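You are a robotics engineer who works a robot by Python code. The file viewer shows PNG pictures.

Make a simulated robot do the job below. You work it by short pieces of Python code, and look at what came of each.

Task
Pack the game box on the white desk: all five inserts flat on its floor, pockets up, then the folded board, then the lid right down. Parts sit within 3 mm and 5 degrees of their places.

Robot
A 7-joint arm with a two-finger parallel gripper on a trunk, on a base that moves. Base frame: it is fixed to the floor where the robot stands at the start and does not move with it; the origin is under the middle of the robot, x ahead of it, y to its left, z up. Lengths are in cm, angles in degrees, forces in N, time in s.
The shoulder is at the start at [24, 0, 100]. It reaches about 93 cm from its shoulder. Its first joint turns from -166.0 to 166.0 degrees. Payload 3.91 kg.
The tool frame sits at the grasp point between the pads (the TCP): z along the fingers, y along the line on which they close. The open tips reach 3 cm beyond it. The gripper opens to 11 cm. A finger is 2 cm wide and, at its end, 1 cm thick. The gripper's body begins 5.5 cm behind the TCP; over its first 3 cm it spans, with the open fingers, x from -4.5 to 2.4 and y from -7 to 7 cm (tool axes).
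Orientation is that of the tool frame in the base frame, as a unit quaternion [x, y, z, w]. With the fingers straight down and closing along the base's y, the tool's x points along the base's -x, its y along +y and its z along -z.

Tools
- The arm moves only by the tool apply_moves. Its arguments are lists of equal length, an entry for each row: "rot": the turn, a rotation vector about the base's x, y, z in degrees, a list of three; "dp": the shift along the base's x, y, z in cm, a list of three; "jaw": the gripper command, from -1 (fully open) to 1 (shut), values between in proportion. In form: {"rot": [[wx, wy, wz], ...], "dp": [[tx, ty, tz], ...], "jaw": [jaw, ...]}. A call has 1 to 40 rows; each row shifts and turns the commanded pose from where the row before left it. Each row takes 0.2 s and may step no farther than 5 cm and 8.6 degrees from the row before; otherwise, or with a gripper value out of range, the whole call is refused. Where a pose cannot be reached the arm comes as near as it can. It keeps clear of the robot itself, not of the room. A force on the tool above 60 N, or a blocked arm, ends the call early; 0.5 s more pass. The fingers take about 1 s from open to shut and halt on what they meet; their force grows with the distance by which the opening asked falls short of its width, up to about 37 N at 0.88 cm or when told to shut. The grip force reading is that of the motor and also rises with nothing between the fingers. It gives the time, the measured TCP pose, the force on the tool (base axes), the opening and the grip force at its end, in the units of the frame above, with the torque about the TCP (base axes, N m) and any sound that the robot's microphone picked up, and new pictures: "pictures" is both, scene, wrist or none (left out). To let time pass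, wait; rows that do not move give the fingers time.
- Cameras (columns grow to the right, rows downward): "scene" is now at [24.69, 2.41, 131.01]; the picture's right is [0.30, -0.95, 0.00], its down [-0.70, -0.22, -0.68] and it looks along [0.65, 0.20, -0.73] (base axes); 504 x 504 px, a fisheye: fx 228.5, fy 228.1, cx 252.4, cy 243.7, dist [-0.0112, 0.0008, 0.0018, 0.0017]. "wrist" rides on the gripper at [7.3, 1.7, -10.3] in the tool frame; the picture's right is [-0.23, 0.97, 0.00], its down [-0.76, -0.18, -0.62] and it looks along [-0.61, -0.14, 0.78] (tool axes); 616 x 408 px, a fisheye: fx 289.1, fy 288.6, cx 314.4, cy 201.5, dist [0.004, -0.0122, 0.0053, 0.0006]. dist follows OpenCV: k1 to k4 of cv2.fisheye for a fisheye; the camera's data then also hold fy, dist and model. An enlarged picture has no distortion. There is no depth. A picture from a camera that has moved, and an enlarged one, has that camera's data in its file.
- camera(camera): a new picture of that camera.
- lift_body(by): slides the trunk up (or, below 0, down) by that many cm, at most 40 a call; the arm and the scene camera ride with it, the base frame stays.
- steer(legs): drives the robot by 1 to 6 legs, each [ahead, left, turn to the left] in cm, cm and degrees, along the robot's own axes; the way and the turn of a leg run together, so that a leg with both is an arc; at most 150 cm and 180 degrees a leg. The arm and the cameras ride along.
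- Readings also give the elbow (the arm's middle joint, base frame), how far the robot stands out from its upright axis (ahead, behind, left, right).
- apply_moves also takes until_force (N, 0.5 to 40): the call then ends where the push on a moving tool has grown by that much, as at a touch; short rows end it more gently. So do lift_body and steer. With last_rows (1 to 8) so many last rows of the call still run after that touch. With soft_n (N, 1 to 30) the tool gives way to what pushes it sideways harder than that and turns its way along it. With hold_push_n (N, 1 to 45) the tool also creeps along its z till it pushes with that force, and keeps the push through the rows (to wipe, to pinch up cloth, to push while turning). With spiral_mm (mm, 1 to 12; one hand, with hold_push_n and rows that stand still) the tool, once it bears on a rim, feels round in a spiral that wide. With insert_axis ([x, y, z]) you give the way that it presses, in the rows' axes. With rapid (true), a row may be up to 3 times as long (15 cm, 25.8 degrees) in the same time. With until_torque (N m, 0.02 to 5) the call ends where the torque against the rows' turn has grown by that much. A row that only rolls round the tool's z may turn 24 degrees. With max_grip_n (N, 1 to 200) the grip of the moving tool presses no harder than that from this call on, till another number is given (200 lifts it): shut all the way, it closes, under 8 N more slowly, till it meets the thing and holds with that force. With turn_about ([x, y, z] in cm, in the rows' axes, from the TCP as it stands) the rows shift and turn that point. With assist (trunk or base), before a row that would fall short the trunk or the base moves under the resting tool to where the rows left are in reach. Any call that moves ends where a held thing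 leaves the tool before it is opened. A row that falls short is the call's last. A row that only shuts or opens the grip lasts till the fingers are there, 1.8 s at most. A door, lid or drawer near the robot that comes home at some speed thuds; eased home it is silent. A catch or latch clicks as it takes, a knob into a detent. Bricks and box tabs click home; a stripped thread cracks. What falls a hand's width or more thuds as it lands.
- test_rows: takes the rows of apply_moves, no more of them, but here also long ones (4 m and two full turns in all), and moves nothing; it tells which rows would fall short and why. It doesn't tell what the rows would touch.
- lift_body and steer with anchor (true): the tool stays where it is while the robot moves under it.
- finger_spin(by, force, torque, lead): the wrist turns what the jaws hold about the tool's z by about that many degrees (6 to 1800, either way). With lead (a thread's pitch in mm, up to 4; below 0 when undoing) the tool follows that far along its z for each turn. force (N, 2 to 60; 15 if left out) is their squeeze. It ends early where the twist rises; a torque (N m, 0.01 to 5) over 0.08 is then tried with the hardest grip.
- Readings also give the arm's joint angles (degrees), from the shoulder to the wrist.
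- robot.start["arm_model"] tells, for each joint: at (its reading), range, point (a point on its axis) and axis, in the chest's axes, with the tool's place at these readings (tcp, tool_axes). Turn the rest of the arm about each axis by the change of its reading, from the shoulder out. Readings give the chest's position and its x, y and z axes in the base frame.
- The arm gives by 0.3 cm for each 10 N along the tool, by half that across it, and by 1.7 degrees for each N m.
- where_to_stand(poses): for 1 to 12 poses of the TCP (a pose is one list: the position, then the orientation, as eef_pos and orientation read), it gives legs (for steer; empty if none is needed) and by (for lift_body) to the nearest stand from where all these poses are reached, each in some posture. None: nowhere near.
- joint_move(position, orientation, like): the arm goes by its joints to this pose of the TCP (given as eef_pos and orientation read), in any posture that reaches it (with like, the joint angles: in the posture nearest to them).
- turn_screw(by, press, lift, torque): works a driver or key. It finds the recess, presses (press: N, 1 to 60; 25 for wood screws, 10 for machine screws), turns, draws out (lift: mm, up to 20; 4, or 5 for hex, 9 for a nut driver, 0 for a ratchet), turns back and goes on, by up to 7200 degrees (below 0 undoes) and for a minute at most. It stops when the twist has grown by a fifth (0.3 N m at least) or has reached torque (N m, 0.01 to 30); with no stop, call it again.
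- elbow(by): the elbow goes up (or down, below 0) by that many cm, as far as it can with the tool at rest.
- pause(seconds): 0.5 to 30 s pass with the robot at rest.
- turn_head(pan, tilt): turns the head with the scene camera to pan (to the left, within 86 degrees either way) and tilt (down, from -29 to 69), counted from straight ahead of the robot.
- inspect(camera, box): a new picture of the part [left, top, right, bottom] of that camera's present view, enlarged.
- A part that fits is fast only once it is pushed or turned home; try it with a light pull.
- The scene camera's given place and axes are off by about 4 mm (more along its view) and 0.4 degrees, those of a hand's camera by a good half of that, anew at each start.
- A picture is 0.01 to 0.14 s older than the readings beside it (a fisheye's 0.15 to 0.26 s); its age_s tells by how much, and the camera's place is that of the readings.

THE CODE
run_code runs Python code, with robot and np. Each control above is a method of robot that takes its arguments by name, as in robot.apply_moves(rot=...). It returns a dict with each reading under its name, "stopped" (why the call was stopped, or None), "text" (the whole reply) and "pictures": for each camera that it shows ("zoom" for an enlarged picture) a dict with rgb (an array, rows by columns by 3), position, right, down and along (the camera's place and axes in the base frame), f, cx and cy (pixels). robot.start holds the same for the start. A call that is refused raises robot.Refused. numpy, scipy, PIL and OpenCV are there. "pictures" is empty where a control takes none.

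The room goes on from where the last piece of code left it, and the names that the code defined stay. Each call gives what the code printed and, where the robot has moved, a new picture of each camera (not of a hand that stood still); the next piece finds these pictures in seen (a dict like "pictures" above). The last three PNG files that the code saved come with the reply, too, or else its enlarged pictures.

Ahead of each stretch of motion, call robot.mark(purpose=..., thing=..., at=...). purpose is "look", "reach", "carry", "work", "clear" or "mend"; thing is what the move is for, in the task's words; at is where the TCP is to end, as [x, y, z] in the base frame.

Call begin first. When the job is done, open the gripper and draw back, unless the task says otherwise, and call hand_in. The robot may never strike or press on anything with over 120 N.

Request:
begin()

```text
The code runs in /workdir/runs/start0.
t: 0.0
eef_pos: [48.24, -47.89, 96.09]
orientation: [0.0, 1.0, 0.0, -0.001]
ft_force: [-0.5, 0.0, 0.2]
torque: [0.01, -0.01, -0.03]
width: 11.01
grasp_force: 0.1
joint angles: [17.2, 102.5, 77.8, 89.2, 77.4, 102.0, 71.0]
elbow: [56.1, -13.46, 108.4]
trunk travel left (down, up): [-51.5, 16.8]
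robot x, y, heading: [-0.21, -0.39, 0.0]
stands out: [62.9, 34.0, 34.0, 54.9]
chest position: [14.13, -0.11, 99.95]
chest axes: [[1.0, 0.0, 0.0], [0.0, 1.0, 0.0], [0.0, 0.0, 1.0]]
head pan, tilt: [17.4, 46.9]
at 0 s; pictures: scene, wrist
```

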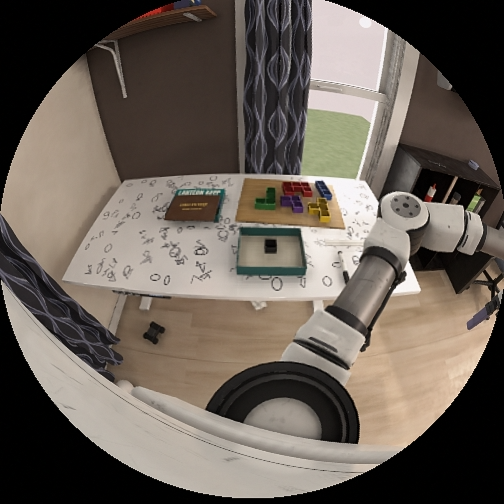

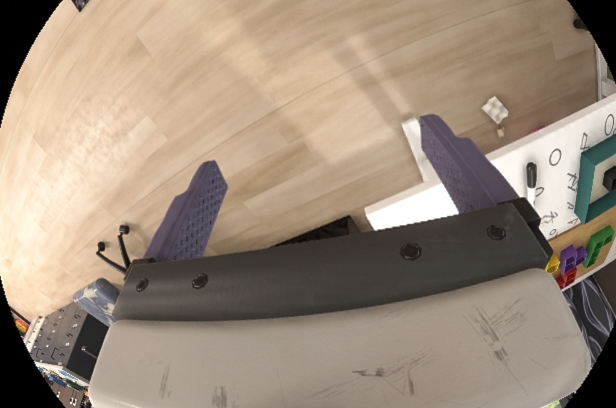

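```python
from PIL import Image
import cv2
print(robot.start.keys())
print(robot.start['arm_model'])
for k,v in robot.start['pictures'].items():
    print(k,{a:b for a,b in v.items() if a!='rgb'})
def zoom(cam,box,name):
    r=robot.inspect(camera=cam,box=box)
    p=r['pictures']['zoom']
    Image.fromarray(p['rgb']).save(name)
    print(name,p['rgb'].shape,{a:b for a,b in p.items() if a!='rgb'})
    return p
z1=zoom('scene',[225,210,320,290],'z1.png')
z2=zoom('scene',[245,155,345,240],'z2.png')
z3=zoom('scene',[150,165,240,245],'z3.png')
```

```text
dict_keys(['stopped', 'text', 't', 'eef_pos', 'orientation', 'ft_force', 'torque', 'width', 'grasp_force', 'joint angles', 'elbow', 'trunk travel left (down, up)', 'robot x, y, heading', 'stands out', 'chest position', 'chest axes', 'head pan, tilt', 'pictures', 'arm_model'])
{'at': [17.22, 102.46, 77.84, 89.17, 77.4, 102.03, 70.97], 'range': [[-164.0, 164.0], [-66.0, 124.0], [-147.0, 147.0], [2.0, 147.0], [-164.0, 164.0], [-115.0, 115.0], [-172.0, 172.0]], 'point': [[10.0, 0.0, 10.0], [10.0, 0.0, 0.0], [20.07, -3.12, 2.33], [42.4, -13.65, 8.5], [42.03, -25.27, 11.65], [34.22, -47.9, 16.76], [34.21, -47.9, 9.76]], 'axis': [[0.0, 0.0, -1.0], [-0.296, -0.9552, 0.0], [0.9327, -0.289, 0.2158], [0.1392, -0.2637, -0.9545], [-0.3192, -0.9244, 0.2088], [0.9452, -0.3265, -0.0005], [-0.0006, -0.0001, -1.0]], 'slides': [False, False, False, False, False, False, False], 'tcp': [34.21, -47.91, -3.74], 'tool_axes': [[-1.0, 0.0005, 0.0006], [0.0005, 1.0, -0.0001], [-0.0006, -0.0001, -1.0]]}
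scene {'position': array([ 24.69,   2.41, 131.01]), 'right': array([ 0.2987, -0.9543,  0.    ]), 'down': array([-0.6969, -0.2181, -0.6832]), 'along': array([ 0.652 ,  0.2041, -0.7302]), 'f': 228.5, 'cx': 252.4, 'cy': 243.7, 'fy': 228.1, 'dist': array([-0.0112,  0.0008,  0.0018,  0.0017]), 'model': 'fisheye', 'age_s': 0.193}
wrist {'position': array([ 40.83, -46.19, 106.48]), 'right': array([ 0.2278,  0.9737, -0.0018]), 'down': array([ 0.7625, -0.1772,  0.6222]), 'along': array([ 0.6056, -0.1431, -0.7829]), 'f': 289.1, 'cx': 314.4, 'cy': 201.5, 'fy': 288.6, 'dist': array([ 0.004 , -0.0122,  0.0053,  0.0006]), 'model': 'fisheye', 'age_s': 0.238}
z1.png (504, 504, 3) {'position': array([ 24.69,   2.41, 131.01]), 'right': array([ 0.2987, -0.9543,  0.    ]), 'down': array([-0.6969, -0.2181, -0.6832]), 'along': array([ 0.652 ,  0.2041, -0.7302]), 'f': 1167.3, 'cx': 142.3, 'cy': 217.2, 'age_s': 0.193}
z2.png (504, 504, 3) {'position': array([ 24.69,   2.41, 131.01]), 'right': array([ 0.2987, -0.9543,  0.    ]), 'down': array([-0.6969, -0.2181, -0.6832]), 'along': array([ 0.652 ,  0.2041, -0.7302]), 'f': 1028.7, 'cx': 35.0, 'cy': 485.1, 'age_s': 0.193}
z3.png (504, 504, 3) {'position': array([ 24.69,   2.41, 131.01]), 'right': array([ 0.2987, -0.9543,  0.    ]), 'down': array([-0.6969, -0.2181, -0.6832]), 'along': array([ 0.652 ,  0.2041, -0.7302]), 'f': 1118.6, 'cx': 564.4, 'cy': 465.9, 'age_s': 0.193}
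at 0 s; pictures: z1.png, z2.png, z3.png
```

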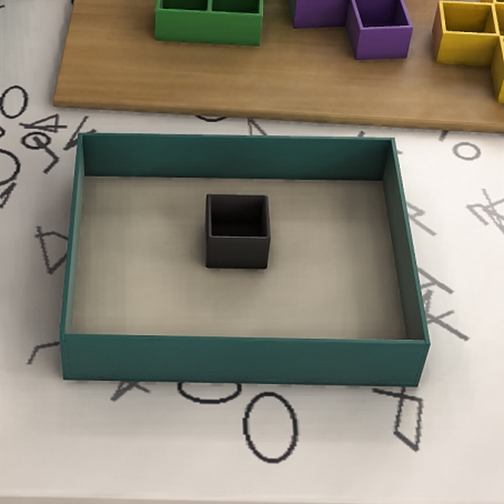

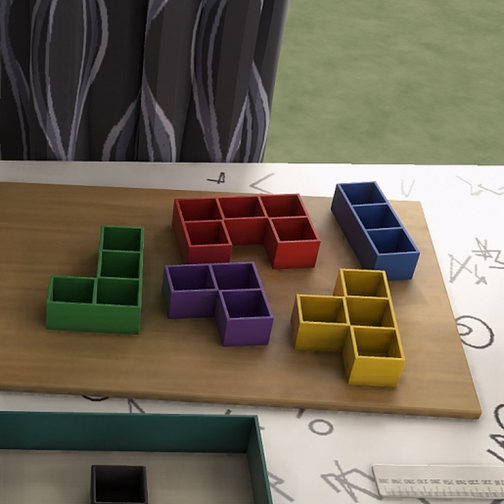

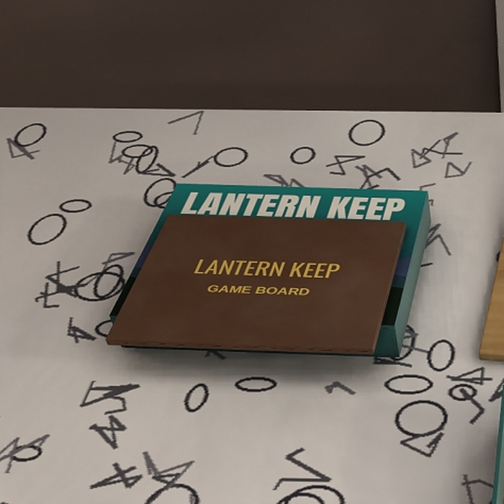

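```python
z4=zoom('scene',[160,178,228,232],'z4.png')
z5=zoom('scene',[195,190,235,230],'z5.png')
w1=zoom('wrist',[480,90,616,300],'w1.png')
```

```text
z4.png (504, 504, 3) {'position': array([ 24.69,   2.41, 131.01]), 'right': array([ 0.2987, -0.9543,  0.    ]), 'down': array([-0.6969, -0.2181, -0.6832]), 'along': array([ 0.652 ,  0.2041, -0.7302]), 'f': 1502.8, 'cx': 665.0, 'cy': 527.4, 'age_s': 0.193}
z5.png (504, 504, 3) {'position': array([ 24.69,   2.41, 131.01]), 'right': array([ 0.2987, -0.9543,  0.    ]), 'down': array([-0.6969, -0.2181, -0.6832]), 'along': array([ 0.652 ,  0.2041, -0.7302]), 'f': 1880.1, 'cx': 569.8, 'cy': 539.2, 'age_s': 0.193}
w1.png (616, 616, 3) {'position': array([ 40.83, -46.19, 106.48]), 'right': array([ 0.2278,  0.9737, -0.0018]), 'down': array([ 0.7625, -0.1772,  0.6222]), 'along': array([ 0.6056, -0.1431, -0.7829]), 'f': 466.7, 'cx': -289.2, 'cy': 330.5, 'age_s': 0.238}
at 0 s; pictures: z4.png, z5.png, w1.png
```

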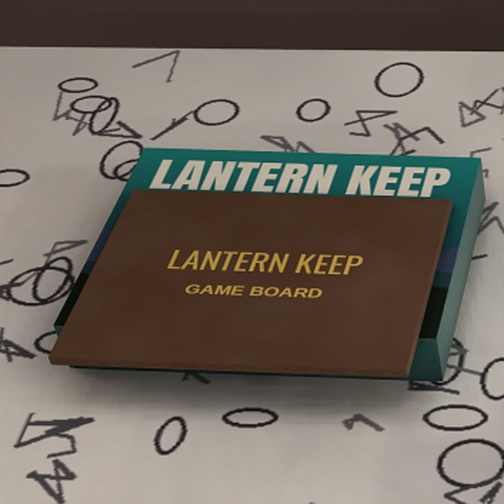

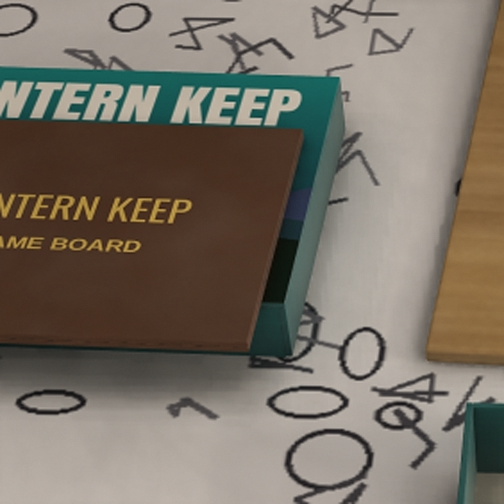

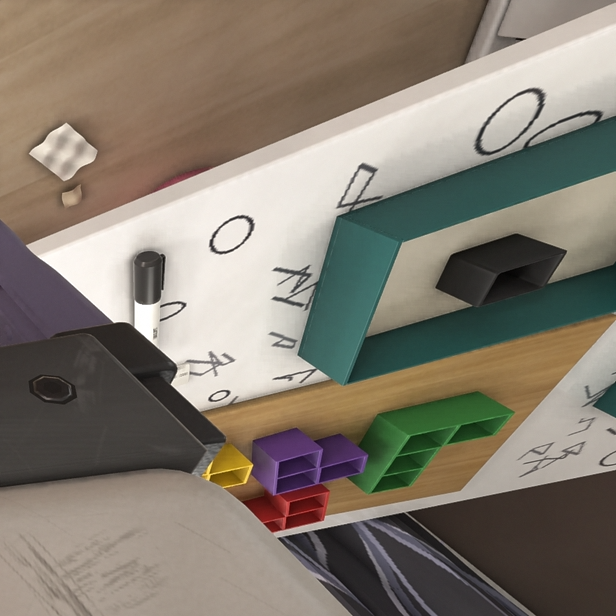

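```python
from scipy.spatial.transform import Rotation as Rot
from scipy.optimize import least_squares
np.set_printoptions(precision=2,suppress=True)
def camR(p): 
    M=np.array([p['right'],p['down'],p['along']],float).T
    u,s,vt=np.linalg.svd(M); return u@vt
def ray(p,uv):
    u,v=uv
    if p.get('model')=='fisheye':
        K=np.array([[p['f'],0,p['cx']],[0,p['fy'],p['cy']],[0,0,1]])
        xy=cv2.fisheye.undistortPoints(np.array([[[u,v]]],float),K,np.array(p['dist'],float))[0,0]
    else: xy=[(u-p['cx'])/p['f'],(v-p['cy'])/p['f']]
    d=camR(p)@np.array([xy[0],xy[1],1.]); return np.array(p['position'],float),d/np.linalg.norm(d)
def onz(p,uv,z):
    o,d=ray(p,uv); return o+d*(z-o[2])/d[2]
def proj(p,P):
    P=np.atleast_2d(P).astype(float); c=(P-p['position'])@camR(p)
    if p.get('model')=='fisheye':
        r=np.hypot(c[:,0],c[:,1]); th=np.arctan2(r,c[:,2]); k=p['dist']
        td=th*(1+k[0]*th**2+k[1]*th**4+k[2]*th**6+k[3]*th**8)
        return np.c_[p['cx']+p['f']*td*c[:,0]/r,p['cy']+p['fy']*td*c[:,1]/r]
    return np.c_[p['cx']+p['f']*c[:,0]/c[:,2],p['cy']+p['f']*c[:,1]/c[:,2]]
def tri(*obs):
    A=np.zeros((3,3));b=np.zeros(3);rs=[ray(p,uv) for p,uv in obs]
    for o,d in rs:
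        M=np.eye(3)-np.outer(d,d);A+=M;b+=M@o
    X=np.linalg.solve(A,b)
    return X,[round(float(np.linalg.norm(np.cross(X-o,d))),2) for o,d in rs]
print('near right bottom',tri((z1,(418,386)),(w1,(337,215))))
print('near right top',tri((z1,(430,343)),(w1,(401,241))))
print('far right top',tri((z1,(394,139)),(w1,(345,384))))
print('black nr top',tri((z1,(270,236)),(w1,(492,274))))
print('black nr bot',tri((z1,(268,268)),(w1,(450,255))))
print('green nl top',tri((z2,(46,303)),(w1,(515,411))))
print('green nl bot',tri((z2,(48,330)),(w1,(478,392))))
```

```text
near right bottom (array([68.19, -1.32, 71.95]), [0.64, 0.64])
near right top (array([68.19, -1.26, 76.3 ]), [0.6, 0.6])
far right top (array([84.41,  3.52, 76.4 ]), [0.79, 0.79])
black nr top (array([74.52,  9.65, 75.06]), [0.74, 0.74])
black nr bot (array([74.24,  9.48, 72.35]), [0.69, 0.69])
green nl top (array([93.74, 23.34, 75.78]), [0.95, 0.95])
green nl bot (array([93.64, 23.06, 73.08]), [0.85, 0.85])
at 0 s; pictures: none, as the robot has not moved
```

```python
def poly(p,pts,z,name=''):
    P=np.array([onz(p,q,z) for q in pts]); print(name)
    for i in range(len(P)):
        d=P[(i+1)%len(P)]-P[i]; print('  ',P[i],'len %.2f ang %.1f'%(np.linalg.norm(d),np.degrees(np.arctan2(d[1],d[0]))))
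    return P
poly(z1,[(61,334),(430,343),(394,139),(79,133)],76.3,'box top')
poly(z1,[(63,379),(418,386)],72,'box bot')
poly(z1,[(206,235),(270,236),(268,195),(206,194)],75.1,'black top')
poly(z4,[(49,358),(413,373),(452,199),(133,190)],76.3,'board top')
poly(z4,[(54,325),(439,339),(483,158),(141,148)],75.7,'lid top')
poly(z4,[(441,379),(489,200)],72,'lid bot')
poly(z2,[(46,303),(140,305),(143,227),(100,226),(97,278),(52,277)],75.9,'green top')
poly(z2,[(173,199),(301,194),(320,238),(275,240),(268,217),(224,219),(231,243),(185,245)],75.9,'red top')
poly(z2,[(333,184),(374,182),(420,249),(375,252)],75.9,'blue top')
poly(z2,[(163,265),(254,262),(274,315),(224,317),(217,290),(169,291)],75.9,'purple top')
poly(z2,[(340,269),(384,269),(405,357),(353,356),(349,324),(298,322),(295,294),(344,295)],75.9,'yellow top')
s0=robot.start['pictures']['scene']
poly(s0,[(63,279),(240,297),(420,290),(364,180),(124,180)],72,'desk')
```

```text
box top
   [63.16 19.45 76.3 ] len 21.56 ang -74.4
   [68.96 -1.31 76.3 ] len 17.38 ang 15.9
   [85.69  3.44 76.3 ] len 21.60 ang 105.8
   [79.81 24.23 76.3 ] len 17.33 ang -164.0
box bot
   [62.97 19.48 72.  ] len 21.68 ang -74.0
   [68.95 -1.35 72.  ] len 21.68 ang 106.0
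black top
   [74.34 13.63 75.1 ] len 4.13 ang -73.8
   [75.49  9.66 75.1 ] len 3.70 ang 15.2
   [79.06 10.63 75.1 ] len 4.14 ang 106.1
   [77.91 14.61 75.1 ] len 3.70 ang -164.8
board top
   [75.62 54.33 76.3 ] len 20.47 ang -76.2
   [80.52 34.45 76.3 ] len 16.53 ang 15.5
   [96.45 38.86 76.3 ] len 20.25 ang 104.6
   [91.34 58.46 76.3 ] len 16.25 ang -165.3
lid top
   [78.81 56.27 75.7 ] len 22.37 ang -75.8
   [84.28 34.58 75.7 ] len 18.41 ang 14.3
   [102.12  39.13  75.7 ] len 22.70 ang 104.4
   [96.47 61.11 75.7 ] len 18.31 ang -164.7
lid bot
   [84.91 35.17 72.  ] len 18.29 ang 13.0
   [102.73  39.29  72.  ] len 18.29 ang -167.0
green top
   [95.11 23.44 75.9 ] len 8.25 ang -74.6
   [97.3  15.48 75.9 ] len 12.30 ang 12.1
   [109.33  18.05  75.9 ] len 4.12 ang 105.0
   [108.26  22.03  75.9 ] len 8.45 ang -166.9
   [100.04  20.12  75.9 ] len 4.07 ang 105.2
   [98.97 24.05 75.9 ] len 3.90 ang -171.0
red top
   [115.07  16.36  75.9 ] len 12.89 ang -68.5
   [119.79   4.36  75.9 ] len 7.77 ang -159.5
   [112.51   1.64  75.9 ] len 4.32 ang 111.8
   [110.91   5.65  75.9 ] len 3.93 ang 18.1
   [114.64   6.88  75.9 ] len 4.33 ang 112.0
   [113.02  10.89  75.9 ] len 4.08 ang -160.6
   [109.17   9.53  75.9 ] len 4.37 ang 111.7
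   [107.56  13.6   75.9 ] len 8.00 ang 20.2
blue top
   [122.65   1.52  75.9 ] len 4.25 ang -67.5
   [124.27  -2.4   75.9 ] len 11.95 ang -154.8
   [113.47  -7.49  75.9 ] len 4.34 ang 113.8
   [111.72  -3.52  75.9 ] len 12.04 ang 24.8
purple top
   [103.79  14.87  75.9 ] len 8.43 ang -69.4
   [106.75   6.98  75.9 ] len 7.92 ang -158.4
   [99.39  4.06 75.9 ] len 4.38 ang 111.0
   [97.81  8.15 75.9 ] len 3.90 ang 19.4
   [101.49   9.44  75.9 ] len 4.30 ang 109.4
   [100.06  13.49  75.9 ] len 3.97 ang 20.2
yellow top
   [108.    -0.69  75.9 ] len 4.02 ang -72.6
   [109.2   -4.53  75.9 ] len 12.51 ang -167.9
   [96.98 -7.16 75.9 ] len 4.29 ang 105.7
   [95.82 -3.02 75.9 ] len 4.30 ang 9.9
   [100.06  -2.28  75.9 ] len 4.34 ang 103.7
   [99.03  1.94 75.9 ] len 4.02 ang 11.2
   [102.97   2.72  75.9 ] len 4.32 ang -74.6
   [104.12  -1.45  75.9 ] len 3.96 ang 11.0
desk
   [36.41 85.17 72.  ] len 71.86 ang -74.4
   [55.7  15.95 72.  ] len 64.03 ang -73.8
   [ 73.58 -45.53  72.  ] len 72.20 ang 15.3
   [143.21 -26.44  72.  ] len 138.75 ang 106.4
   [103.97 106.65  72.  ] len 70.88 ang -162.4
at 0 s; pictures: none, as the robot has not moved
```

```python
pieces={'green':[(0,0),(1,0),(1,1),(1,2)],'red':[(0,0),(0,1),(1,1),(2,1),(2,0)],'purple':[(0,1),(1,1),(1,0)],'yellow':[(1,0),(1,1),(1,2),(0,1)],'blue':[(0,0),(0,1),(0,2)]}
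def rotc(c,k):
    for _ in range(k%4): c=[(-y,x) for x,y in c]
    return c
free={(c,r) for c in range(5) for r in range(4)}-{(2,2)}
sols=[]
def solve(names,free,cur):
    if not names: sols.append(dict(cur));return
    n=names[0]
    for k in range(2 if n=='blue' else 4):
        cs=rotc(pieces[n],k)
        for dx in range(-3,8):
            for dy in range(-3,8):
                s=[(x+dx,y+dy) for x,y in cs]
                if set(s)<=free: solve(names[1:],free-set(s),cur+[(n,(k,s))])
solve(list(pieces),free,[])
for s in sols:
    g=[['#']*5 for _ in range(4)]
    for n,(k,cs) in s.items():
        for c,r in cs: g[3-r][c]=n[0].upper()
    print('\n'.join(' '.join(r) for r in g),{n:k*90 for n,(k,cs) in s.items()},'\n')
z6=zoom('scene',[90,270,260,400],'z6.png')
z7=zoom('scene',[230,230,430,400],'z7.png')
z8=zoom('scene',[250,226,292,268],'z8.png')
```

```text
B B B P P
R R # P G
R Y Y Y G
R R Y G G {'green': 0, 'red': 90, 'purple': 90, 'yellow': 90, 'blue': 90} 

z6.png (504, 504, 3) {'position': array([ 24.69,   2.41, 131.01]), 'right': array([ 0.3 , -0.95,  0.  ]), 'down': array([-0.7 , -0.22, -0.68]), 'along': array([ 0.65,  0.2 , -0.73]), 'f': 439.7, 'cx': 486.3, 'cy': -8.2, 'age_s': 0.193}
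z7.png (504, 504, 3) {'position': array([ 24.69,   2.41, 131.01]), 'right': array([ 0.3 , -0.95,  0.  ]), 'down': array([-0.7 , -0.22, -0.68]), 'along': array([ 0.65,  0.2 , -0.73]), 'f': 358.8, 'cx': 42.2, 'cy': 62.2, 'age_s': 0.193}
z8.png (504, 504, 3) {'position': array([ 24.69,   2.41, 131.01]), 'right': array([ 0.3 , -0.95,  0.  ]), 'down': array([-0.7 , -0.22, -0.68]), 'along': array([ 0.65,  0.2 , -0.73]), 'f': 1880.1, 'cx': 96.3, 'cy': 224.5, 'age_s': 0.193}
at 0 s; pictures: z6.png, z7.png, z8.png
```

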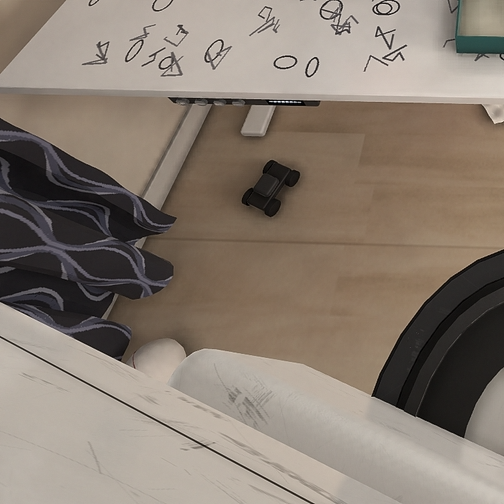

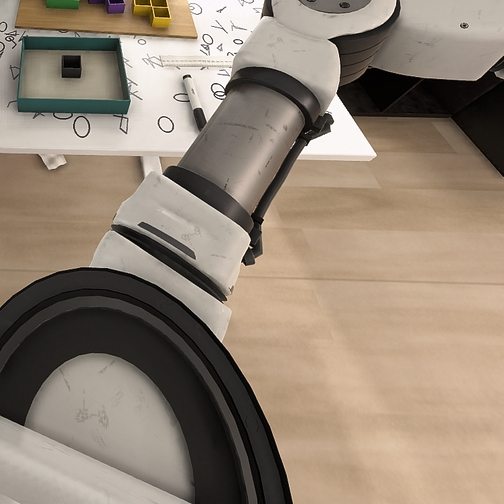

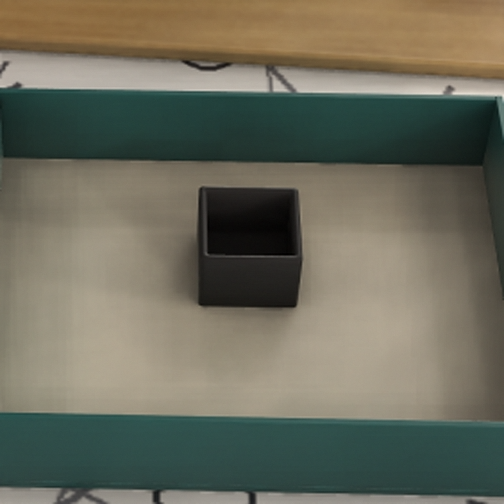

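```python
A0=15.8
def Rz(a): return Rot.from_euler('z',a,degrees=True).as_matrix()
RD=Rz(A0)
toD=lambda P:np.asarray(P)@RD
toB=lambda P:np.asarray(P)@RD.T
for n,p,uv,z in [('keypad l',z6,(168,98),70),('keypad r',z6,(321,101),70),('car near',z6,(272,216),0),('car r',z6,(300,178),0),('foot l',z6,(255,136),0),('foot r',z7,(152,175),0),('paper',z7,(52,168),0),('edge l',z6,(5,88),72),('edge m',z6,(400,97),72),('edge m2',z7,(20,148),72),('edge r',z7,(376,155),72),('marker top',z7,(186,74),73),('marker bot',z7,(203,131),73),('ruler',z7,(160,62),72.2),('wood nl',z1,(53,101),73),('wood nr',z2,(481,412),73),('lid nl',z4,(54,325),76),('lid nr',z4,(439,339),76),('lid fr',z4,(483,158),76),('lid fl',z4,(141,148),76),('box nl',z1,(61,334),76.3),('box fr',z1,(394,139),76.3)]:
    print(n,toD(onz(p,uv,z)))
AM=robot.start['arm_model']
q0=np.array(AM['at']);JP=np.array(AM['point']);JA=np.array(AM['axis']);JA/=np.linalg.norm(JA,axis=1)[:,None];JR=np.array(AM['range'])
def fk(q,full=False):
    R=np.eye(3);t=np.zeros(3);pts=[]
    for i in range(7):
        pts.append(R@JP[i]+t)
        Ri=Rot.from_rotvec(JA[i]*np.radians(q[i]-q0[i])).as_matrix()
        t=t+R@(JP[i]-Ri@JP[i]);R=R@Ri
    p=R@np.array(AM['tcp'])+t; Rt=R@np.array(AM['tool_axes']).T
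    return (p,Rt,np.array(pts)) if full else (p,Rt)
def ik(p,R,qs,w=0.01):
    def f(q):
        a,b=fk(q); return np.r_[a-p,30*Rot.from_matrix(b@R.T).as_rotvec(),w*0.1*(q-qs)]
    s=least_squares(f,np.clip(qs,JR[:,0]+1,JR[:,1]-1),bounds=(JR[:,0],JR[:,1])); return s.x,np.linalg.norm(s.fun[:6])
print(np.linalg.norm(JP[3]-JP[1]),np.linalg.norm(JP[5]-JP[3]))
RDOWN=np.diag([-1.,1,-1])
def down(yaw): return Rz(yaw)@RDOWN
Q=lambda R:list(Rot.from_matrix(R).as_quat())
poses=[[116,-4,77]+Q(down(24)),[117,8,77]+Q(down(-68)),[104,19,77]+Q(down(14)),[103,6,77]+Q(down(20)),[103,-2,77]+Q(down(-76)),[74,11,77]+Q(down(16)),[116,-4,84]+Q(down(24))]
print(robot.where_to_stand(poses=poses)['text'])
```

```text
keypad l [57.58 45.87 70.  ]
keypad r [57.72 22.01 70.  ]
car near [60.53 55.82  0.  ]
car r [70.95 51.35  0.  ]
foot l [83.32 69.47  0.  ]
foot r [ 88.45 -45.08   0.  ]
paper [90.29 -6.43  0.  ]
edge l [57.49 69.97 72.  ]
edge m [57.62  9.48 72.  ]
edge m2 [57.87  0.61 72.  ]
edge r [ 58.23 -64.02  72.  ]
marker top [ 76.05 -33.88  73.  ]
marker bot [ 61.82 -33.57  73.  ]
ruler [ 80.21 -29.33  72.2 ]
wood nl [90.42  4.12 73.  ]
wood nr [ 87.96 -39.56  73.  ]
lid nl [90.79 32.49 76.  ]
lid nr [90.15 10.25 76.  ]
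lid fr [108.46   9.77  76.  ]
lid fl [109.    32.33  76.  ]
box nl [66.07  1.52 76.3 ]
box fr [ 83.39 -20.02  76.3 ]
36.1708791709574 36.16908210060078
legs: [[45.0, -22.5, 0.0]]
by: 0.0
at 0 s; pictures: scene, wrist
```

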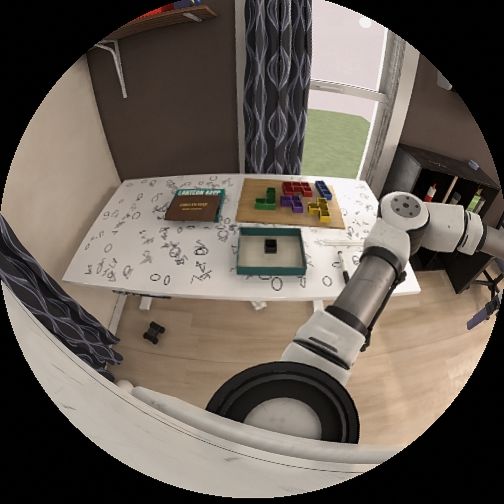

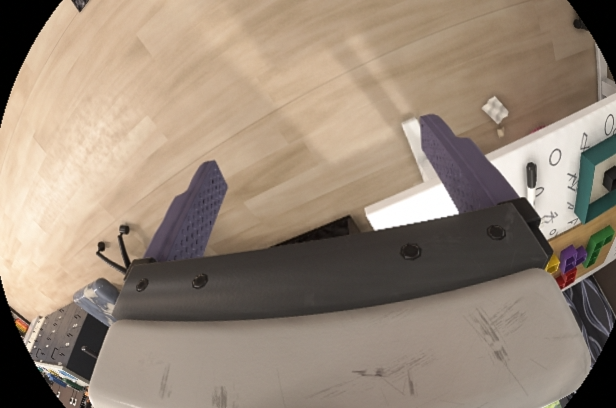

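```python
st=robot.start
def pose(r): return np.array(r['eef_pos'],float),Rot.from_quat(r['orientation']).as_matrix()
def rows_from(p,R,wps):
    dp=[];rot=[]
    for p1,R1 in wps:
        dp.append((np.array(p1)-p).tolist());rot.append(Rot.from_matrix(R1@R.T).as_rotvec(degrees=True).tolist());p=np.array(p1);R=R1
    return dp,rot
def cell(c,r): return np.array([74.7+(r-1.5)*4.2,-9.25-(c-2)*4.2])
seq=[((101,-11),-90,cell(4,0.5),-90),((110.7,-35),-81,cell(1.5,3),0),((115,-20.5),5,cell(0,0.5),90),((103,-18.5),5,cell(3,2.5),90),((97.3,-29.5),-3,cell(2,0.5),90)]
def test_stand(u,v,h,dz,items):
    Rh=Rz(h)
    def T(P,yaw): return (np.array(P)-[u,v,dz])@Rh, down(yaw-h)
    w=[]
    for a,ya,b,yb in items:
        w+=[T([*a,86],ya),T([*a,77],ya),T([*a,84],ya),T([*b,84],yb),T([*b,76],yb),T([*b,84],yb)]
    dp,rot=rows_from(*pose(st),w)
    r=robot.test_rows(dp=dp,rot=rot,jaw=[-1]*len(dp))
    return r['text']
for s in [(26,-12,0,0),(26,-12,0,10),(26,-15,-15.8,10),(28,-8,-15.8,10),(28,-20,0,10)]:
    print(s);print(test_stand(*s,seq[:3]));print(test_stand(*s,seq[3:]))
```

```text
(26, -12, 0, 0)
would fall short: row 1, 2, 3, 4, 5, 6, 7, 8, 9, 10, 16, 17, 18 (row 1: joint 7 at its end (1 is at the shoulder); short by 15.3 cm and 25.0 degrees; the last pose is in reach with the trunk moved by -10.0 cm; with assist the robot looks for a place from which the rows are in reach)
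would fall short: row 10, 11, 12 (row 10: joint 4 at its end (1 is at the shoulder); short by 8.1 cm and 22.0 degrees; the last pose is in reach with the trunk moved by -15.0 cm; with assist the robot looks for a place from which the rows are in reach)
(26, -12, 0, 10)
would fall short: row 1, 2, 3, 4, 5, 6, 7, 8, 9, 10, 16, 17, 18 (row 1: joint 7 at its end (1 is at the shoulder); short by 16.2 cm and 26.0 degrees; the last pose is in reach with the trunk moved by 10.0 cm; with assist the robot looks for a place from which the rows are in reach)
would fall short: row 10, 11, 12 (row 10: joint 4 at its end (1 is at the shoulder); short by 7.8 cm and 22.0 degrees; the last pose is in reach with the trunk moved by 15.0 cm; with assist the robot looks for a place from which the rows are in reach)
(26, -15, -15.8, 10)
would fall short: row 1, 2, 3, 4, 5, 6, 7, 8, 9, 10, 16, 17, 18 (row 1: joint 7 at its end (1 is at the shoulder); short by 23.9 cm and 23.0 degrees; another posture of the arm reaches the last pose; with assist the robot looks for a place from which the rows are in reach)
would fall short: row 10, 11, 12 (row 10: joint 4 at its end (1 is at the shoulder); short by 4.2 cm and 11.0 degrees; the last pose is in reach with the trunk moved by 10.0 cm; with assist the robot looks for a place from which the rows are in reach)
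(28, -8, -15.8, 10)
would fall short: row 1, 2, 3, 4, 5, 6, 7, 8, 9, 10, 16, 17, 18 (row 1: joint 7 at its end (1 is at the shoulder); short by 19.2 cm and 20.0 degrees; the last pose is in reach with the trunk moved by 10.0 cm; with assist the robot looks for a place from which the rows are in reach)
would fall short: row 10, 11, 12 (row 10: joint 4 at its end (1 is at the shoulder); short by 9.6 cm and 26.0 degrees; the last pose is in reach with the trunk moved by 15.0 cm; with assist the robot looks for a place from which the rows are in reach)
(28, -20, 0, 10)
would fall short: row 1, 2, 3, 4, 5, 6, 7, 8, 9, 10, 18 (row 1: joint 7 at its end (1 is at the shoulder); short by 19.4 cm and 27.0 degrees; the last pose is in reach with the trunk moved by 5.0 cm; with assist the robot looks for a place from which the rows are in reach)
would fall short: row 10, 11, 12 (row 10: joint 4 at its end (1 is at the shoulder); short by 9.9 cm and 27.0 degrees; the last pose is in reach with the trunk moved by 15.0 cm; with assist the robot looks for a place from which the rows are in reach)
at 0 s; pictures: scene, wrist
```

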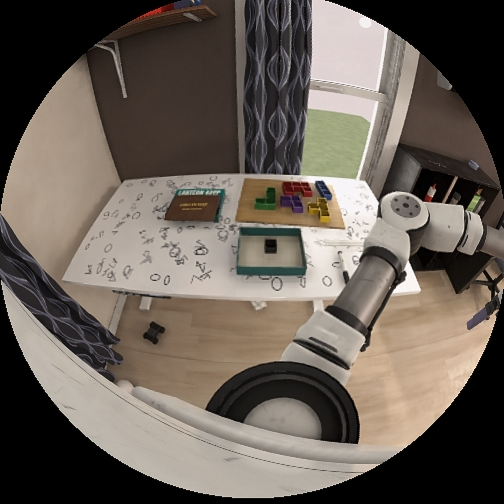

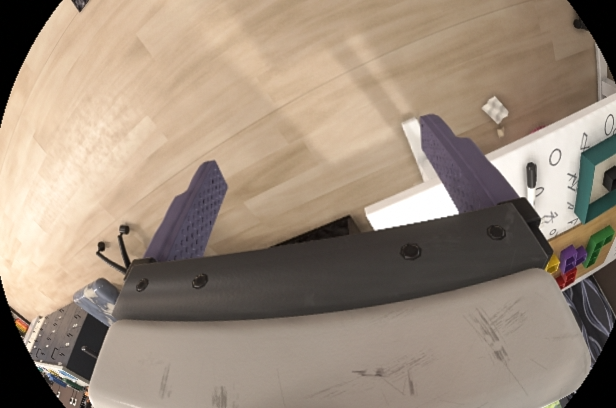

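```python
for n,uv in [('cab a',(452,116)),('cab b',(504,160)),('cab c',(380,118))]: print(n,toD(onz(z7,uv,0)))
w0=st['pictures']['wrist']
for uv in [(101,247),(124,229),(95,290),(80,5),(350,218),(275,243)]: print(uv,toD(onz(w0,uv,0)))
seq=[((113,-26.5),95,cell(0.5,2),180),((99.5,-9.2),178,cell(3.5,0),180),((110.7,-35),99,cell(1.5,3),180),((101.5,-21.5),95,cell(3.5,3),180),((95.3,-31.8),87,cell(2.5,1),180)]
for s in [(28,-40,0,0),(26,-36,0,0),(26,-30,0,0),(26,-30,0,12),(26,-26,-15.8,0),(25,-20,0,14)]:
    print(s);print(test_stand(*s,seq[:3]));print(test_stand(*s,seq[3:]))
```

```text
cab a [ 119.6  -181.54    0.  ]
cab b [  98.67 -186.41    0.  ]
cab c [ 117.66 -149.34    0.  ]
(101, 247) [  64.3  -246.68    0.  ]
(124, 229) [  63.3  -208.93    0.  ]
(95, 290) [  94.41 -320.51    0.  ]
(80, 5) [ -37.98 -131.45    0.  ]
(350, 218) [118.35 -86.33   0.  ]
(275, 243) [ 115.46 -129.19    0.  ]
(28, -40, 0, 0)
would fall short: row 10, 11, 12 (row 10: the arm would meet the robot's body; short by 3.3 cm and 0.0 degrees; another posture of the arm reaches the last pose; with assist the robot looks for a place from which the rows are in reach)
would fall short: row 11, 12 (row 11: the arm would meet the robot's body; short by 6.6 cm and 0.0 degrees; another posture of the arm reaches the last pose; with assist the robot looks for a place from which the rows are in reach)
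(26, -36, 0, 0)
would fall short: row 11, 12 (row 11: the arm would meet the robot's body; short by 8.1 cm and 0.0 degrees; another posture of the arm reaches the last pose; with assist the robot looks for a place from which the rows are in reach)
every row is in reach
(26, -30, 0, 0)
would fall short: row 10, 11, 12, 13 (row 10: joint 4 at its end (1 is at the shoulder); short by 3.9 cm and 0.0 degrees; another posture of the arm reaches the last pose; with assist the robot looks for a place from which the rows are in reach)
every row is in reach
(26, -30, 0, 12)
would fall short: row 10, 11, 12, 13 (row 10: joint 4 at its end (1 is at the shoulder); short by 3.4 cm and 0.0 degrees; another posture of the arm reaches the last pose; with assist the robot looks for a place from which the rows are in reach)
every row is in reach
(26, -26, -15.8, 0)
would fall short: row 4, 5, 6, 10, 11, 12 (row 4: the arm would meet the robot's body; short by 1.7 cm and 3.0 degrees; another posture of the arm reaches the last pose; with assist the robot looks for a place from which the rows are in reach)
would fall short: row 10, 11, 12 (row 10: the arm would meet the robot's body; short by 3.6 cm and 10.0 degrees; another posture of the arm reaches the last pose; with assist the robot looks for a place from which the rows are in reach)
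(25, -20, 0, 14)
would fall short: row 10, 11, 12, 13 (row 10: joint 4 at its end (1 is at the shoulder); short by 5.8 cm and 0.0 degrees; another posture of the arm reaches the last pose; with assist the robot looks for a place from which the rows are in reach)
would fall short: row 10, 12 (row 10: joint 4 at its end (1 is at the shoulder); short by 1.0 cm and 3.0 degrees; the last pose is in reach with the trunk moved by 5.0 cm; with assist the robot looks for a place from which the rows are in reach)
at 0 s; pictures: scene, wrist
```

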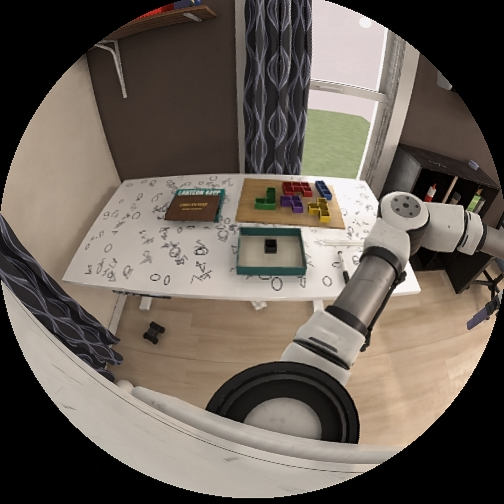

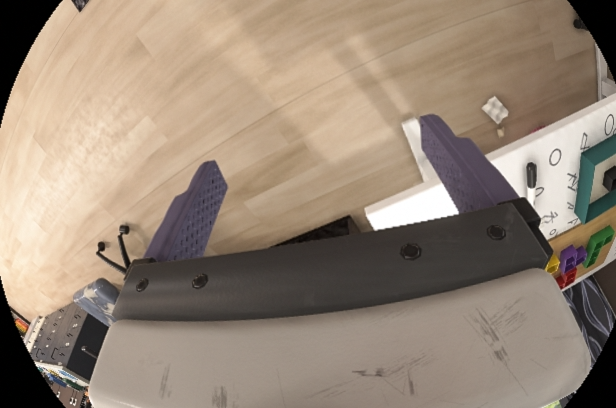

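```python
seq=[((113,-26.5),95,cell(0.5,2),180),((101.5,-11.2),88,cell(4,0.5),90),((110.7,-35),99,cell(1.5,3),180),((101.5,-21.5),95,cell(3.5,3),180),((95.3,-31.8),87,cell(2.5,1),180)]
for s in [(24,-36,0,0),(26,-40,0,0),(26,-44,15,0),(28,-48,15,0),(28,-50,25,0),(27,-46,20,0),(27,-46,20,5)]:
    print(s);print(test_stand(*s,seq[:3])[:150]);print(test_stand(*s,seq[3:])[:150])
```

```text
(24, -36, 0, 0)
every row is in reach
every row is in reach
(26, -40, 0, 0)
would fall short: row 11 (row 11: the arm would meet the robot's body; short by 3.5 cm and 0.0 degrees; another posture of the arm reaches the last po
every row is in reach
(26, -44, 15, 0)
every row is in reach
every row is in reach
(28, -48, 15, 0)
every row is in reach
every row is in reach
(28, -50, 25, 0)
every row is in reach
every row is in reach
(27, -46, 20, 0)
every row is in reach
every row is in reach
(27, -46, 20, 5)
every row is in reach
every row is in reach
at 0 s; pictures: scene, wrist
```

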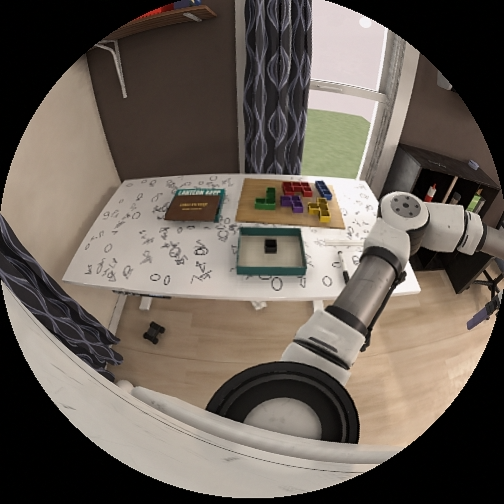

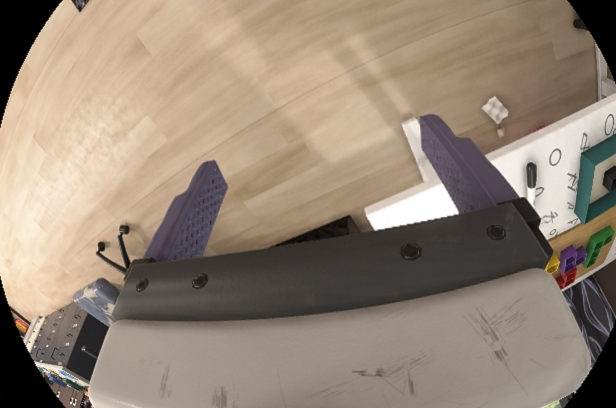

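```python
def leg_to(cur,tgt):
    th=np.radians(tgt[2]-cur[2]); d=(np.array([tgt[0]-cur[0],tgt[1]-cur[1],0])@Rz(cur[2]))[:2]
    if abs(th)>1e-4:
        V=np.array([[np.sin(th),-(1-np.cos(th))],[1-np.cos(th),np.sin(th)]])/th; d=np.linalg.solve(V,d)
    return [float(d[0]),float(d[1]),float(np.degrees(th))]
b=toB([27,-44,0]); leg=leg_to(st['robot x, y, heading'],[b[0],b[1],A0+15]); print(leg)
robot.mark(purpose='reach',thing='red insert',at=toB([113,-26.5,77]).tolist())
r=robot.steer(legs=[leg]); print(r['text'])
```

```text
[27.947837226867122, -44.0182949118597, 30.799999999999997]
t: 4.1
eef_pos: [104.91, -50.52, 96.26]
orientation: [-0.27, 0.963, 0.0, 0.0]
ft_force: [-0.8, -0.7, -0.7]
torque: [0.03, -0.01, 0.02]
width: 11.01
grasp_force: 0.0
joint angles: [17.2, 102.5, 77.8, 89.2, 77.4, 102.0, 71.0]
elbow: [94.03, -17.07, 108.38]
trunk travel left (down, up): [-51.5, 16.8]
robot x, y, heading: [38.78, -35.07, 31.1]
stands out: [62.9, 34.0, 34.0, 54.9]
chest position: [50.59, -27.39, 100.04]
chest axes: [[0.8546, 0.5193, -0.0001], [-0.5193, 0.8546, -0.0001], [0.0, 0.0002, 1.0]]
head pan, tilt: [17.4, 46.9]
at 4 s; pictures: scene, wrist
```

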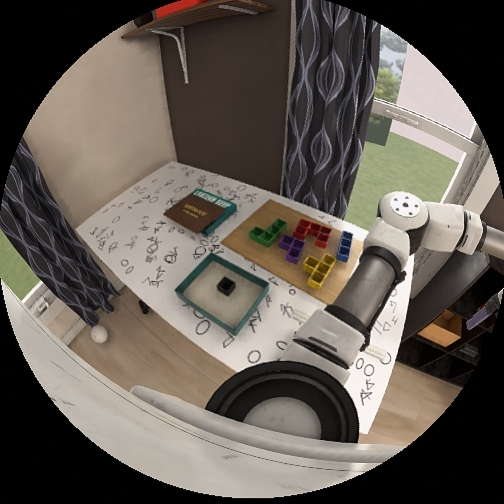

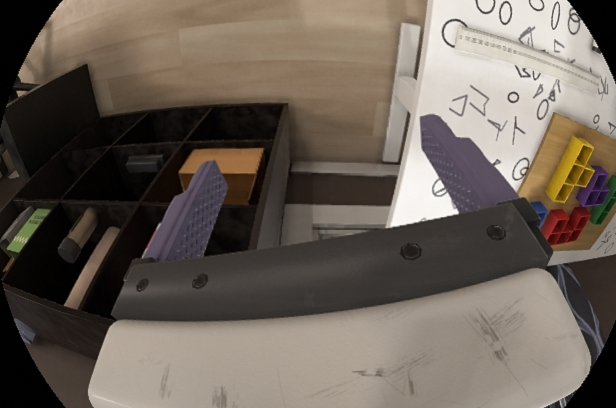

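```python
last=r
a1=zoom('scene',[170,240,275,345],'a1.png')
a2=zoom('scene',[245,195,360,305],'a2.png')
a3=zoom('scene',[158,170,242,250],'a3.png')
wa=robot.inspect(camera='wrist',box=[510,125,616,255])['pictures']['zoom']
sA=robot.camera(camera='scene')['pictures']['scene']
rA=r
```

```text
a1.png (504, 504, 3) {'position': array([ 58.64, -19.8 , 131.01]), 'right': array([ 0.75, -0.66,  0.  ]), 'down': array([-0.48, -0.55, -0.68]), 'along': array([ 0.45,  0.51, -0.73]), 'f': 971.1, 'cx': 398.1, 'cy': 16.5, 'age_s': 0.17}
a2.png (504, 504, 3) {'position': array([ 58.64, -19.8 , 131.01]), 'right': array([ 0.75, -0.66,  0.  ]), 'down': array([-0.48, -0.55, -0.68]), 'along': array([ 0.45,  0.51, -0.73]), 'f': 902.6, 'cx': 29.7, 'cy': 223.0, 'age_s': 0.17}
a3.png (504, 504, 3) {'position': array([ 58.64, -19.8 , 131.01]), 'right': array([ 0.75, -0.66,  0.  ]), 'down': array([-0.48, -0.55, -0.68]), 'along': array([ 0.45,  0.51, -0.73]), 'f': 1223.9, 'cx': 559.7, 'cy': 452.9, 'age_s': 0.17}
at 4 s; pictures: a1.png, a2.png, a3.png
```

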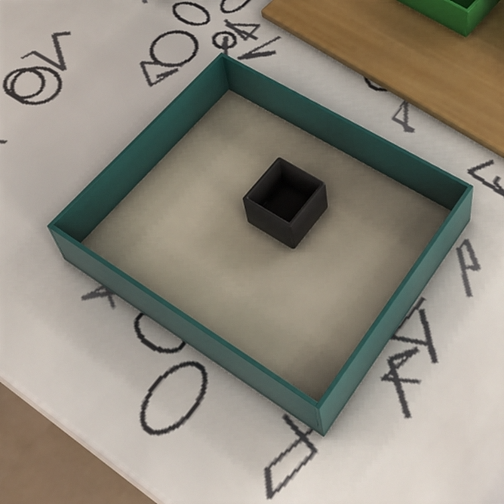

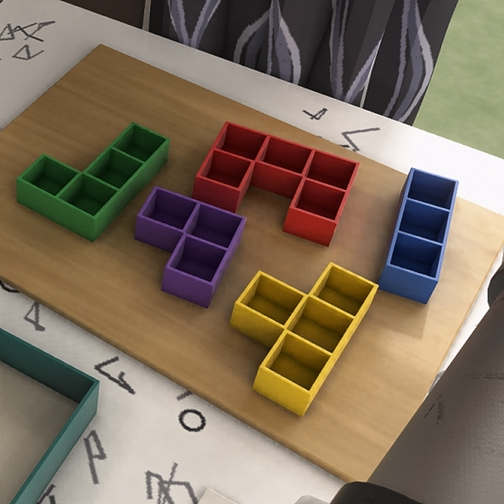

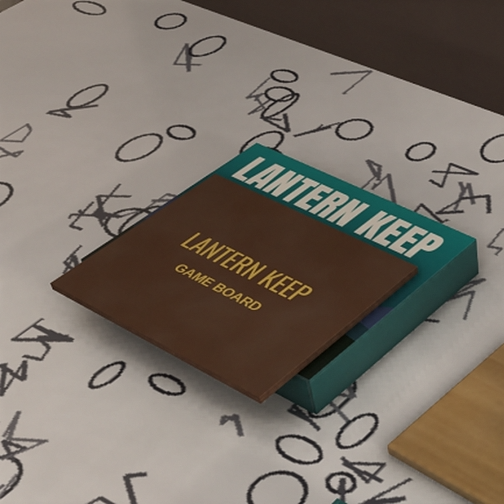

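```python
def T(n,*o):
    X,e=tri(*o);print(n,toD(X),e);return toD(X)
T('box nl',(z1,(61,334)),(a1,(48,226)));T('box nr',(z1,(430,343)),(a1,(321,406)));T('box fr',(z1,(394,139)),(a1,(473,186)));T('box fl',(z1,(79,133)),(a1,(223,54)))
T('box nr b',(z1,(418,386)),(a1,(323,435)))
T('green nl',(z2,(46,303)),(a2,(16,179)));T('red fr',(z2,(301,194)),(a2,(359,162)));T('yel nr',(z2,(405,357)),(a2,(308,394)));T('yel nr b',(z2,(399,386)),(a2,(302,416)))
T('lid fr',(z4,(483,158)),(a3,(476,236)));T('lid nr',(z4,(439,339)),(a3,(307,380)));T('lid nr b',(z4,(441,379)),(a3,(316,414)));T('board nr',(z4,(413,373)),(a3,(261,398)))
def polyD(p,pts,z,name=''):
    P=np.array([toD(onz(p,q,z)) for q in pts]); print(name,P.mean(0))
    for i in range(len(P)):
        d=P[(i+1)%len(P)]-P[i]; print('  ',P[i],'len %.2f ang %.1f'%(np.linalg.norm(d),np.degrees(np.arctan2(d[1],d[0]))))
    return P
polyD(a1,[(48,226),(321,406),(473,186),(223,54)],76.3,'box')
polyD(a1,[(243,197),(290,226),(326,183),(279,157)],75.2,'black')
polyD(a2,[(226,122),(359,162),(334,222),(288,205),(303,174),(253,158),(237,186),(196,173)],76,'red')
def ortho(p,c,z,half=8,n=800,yaw=0):
    # desk-frame top view: up=+u, left=+v
    s=np.linspace(half,-half,n);U,V=np.meshgrid(s,s,indexing='ij')
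    P=np.stack([U,V,0*U],-1).reshape(-1,3)@Rz(yaw).T+[c[0],c[1],z]
    uv=proj(p,toB(P)).astype(np.float32).reshape(n,n,2)
    return cv2.remap(p['rgb'],uv[...,0],uv[...,1],cv2.INTER_CUBIC)
Image.fromarray(ortho(a2,(105,-22),76,20)).save('o1.png')
Image.fromarray(ortho(a1,(74.7,-9.25),76.3,14)).save('o2.png')
Image.fromarray(wa['rgb']).save('o3.png')
```

```text
box nl [66.3   1.61 76.17] [0.12, 0.12]
box nr [ 66.4  -19.97  76.1 ] [0.25, 0.25]
box fr [ 83.57 -19.93  76.35] [0.19, 0.19]
box fl [83.76  1.66 76.09] [0.11, 0.11]
box nr b [ 66.23 -19.95  71.99] [0.26, 0.26]
green nl [97.95 -3.3  75.97] [0.09, 0.09]
red fr [115.04 -27.93  76.94] [0.19, 0.19]
yel nr [ 90.31 -32.76  76.86] [0.09, 0.09]
yel nr b [ 90.43 -33.02  73.76] [0.22, 0.22]
lid fr [109.33   9.99  75.69] [0.24, 0.24]
lid nr [90.95 10.48 75.53] [0.16, 0.16]
lid nr b [91.38 10.77 71.98] [0.07, 0.07]
board nr [87.77 11.53 75.8 ] [0.26, 0.26]
box [75.11 -9.09 76.3 ]
   [66.36  1.63 76.3 ] len 21.49 ang -89.5
   [ 66.54 -19.85  76.3 ] len 17.24 ang 0.3
   [ 83.79 -19.78  76.3 ] len 21.40 ang 90.1
   [83.73  1.62 76.3 ] len 17.38 ang 180.0
black [77.26 -8.97 75.2 ]
   [75.32 -6.95 75.2 ] len 3.99 ang -90.8
   [ 75.26 -10.94  75.2 ] len 3.98 ang -0.5
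   [ 79.24 -10.98  75.2 ] len 3.98 ang 90.6
   [79.2 -7.  75.2] len 3.88 ang 179.3
red [110.82 -21.95  76.  ]
   [115.01 -15.47  76.  ] len 12.31 ang -83.4
   [116.43 -27.7   76.  ] len 8.31 ang -175.2
   [108.15 -28.39  76.  ] len 3.98 ang 93.0
   [107.94 -24.41  76.  ] len 4.33 ang 4.4
   [112.25 -24.08  76.  ] len 4.54 ang 95.8
   [111.79 -19.56  76.  ] len 4.09 ang -176.3
   [107.71 -19.82  76.  ] len 3.73 ang 97.0
   [107.26 -16.12  76.  ] len 7.78 ang 4.8
at 4 s; pictures: o1.png, o2.png, o3.png
```

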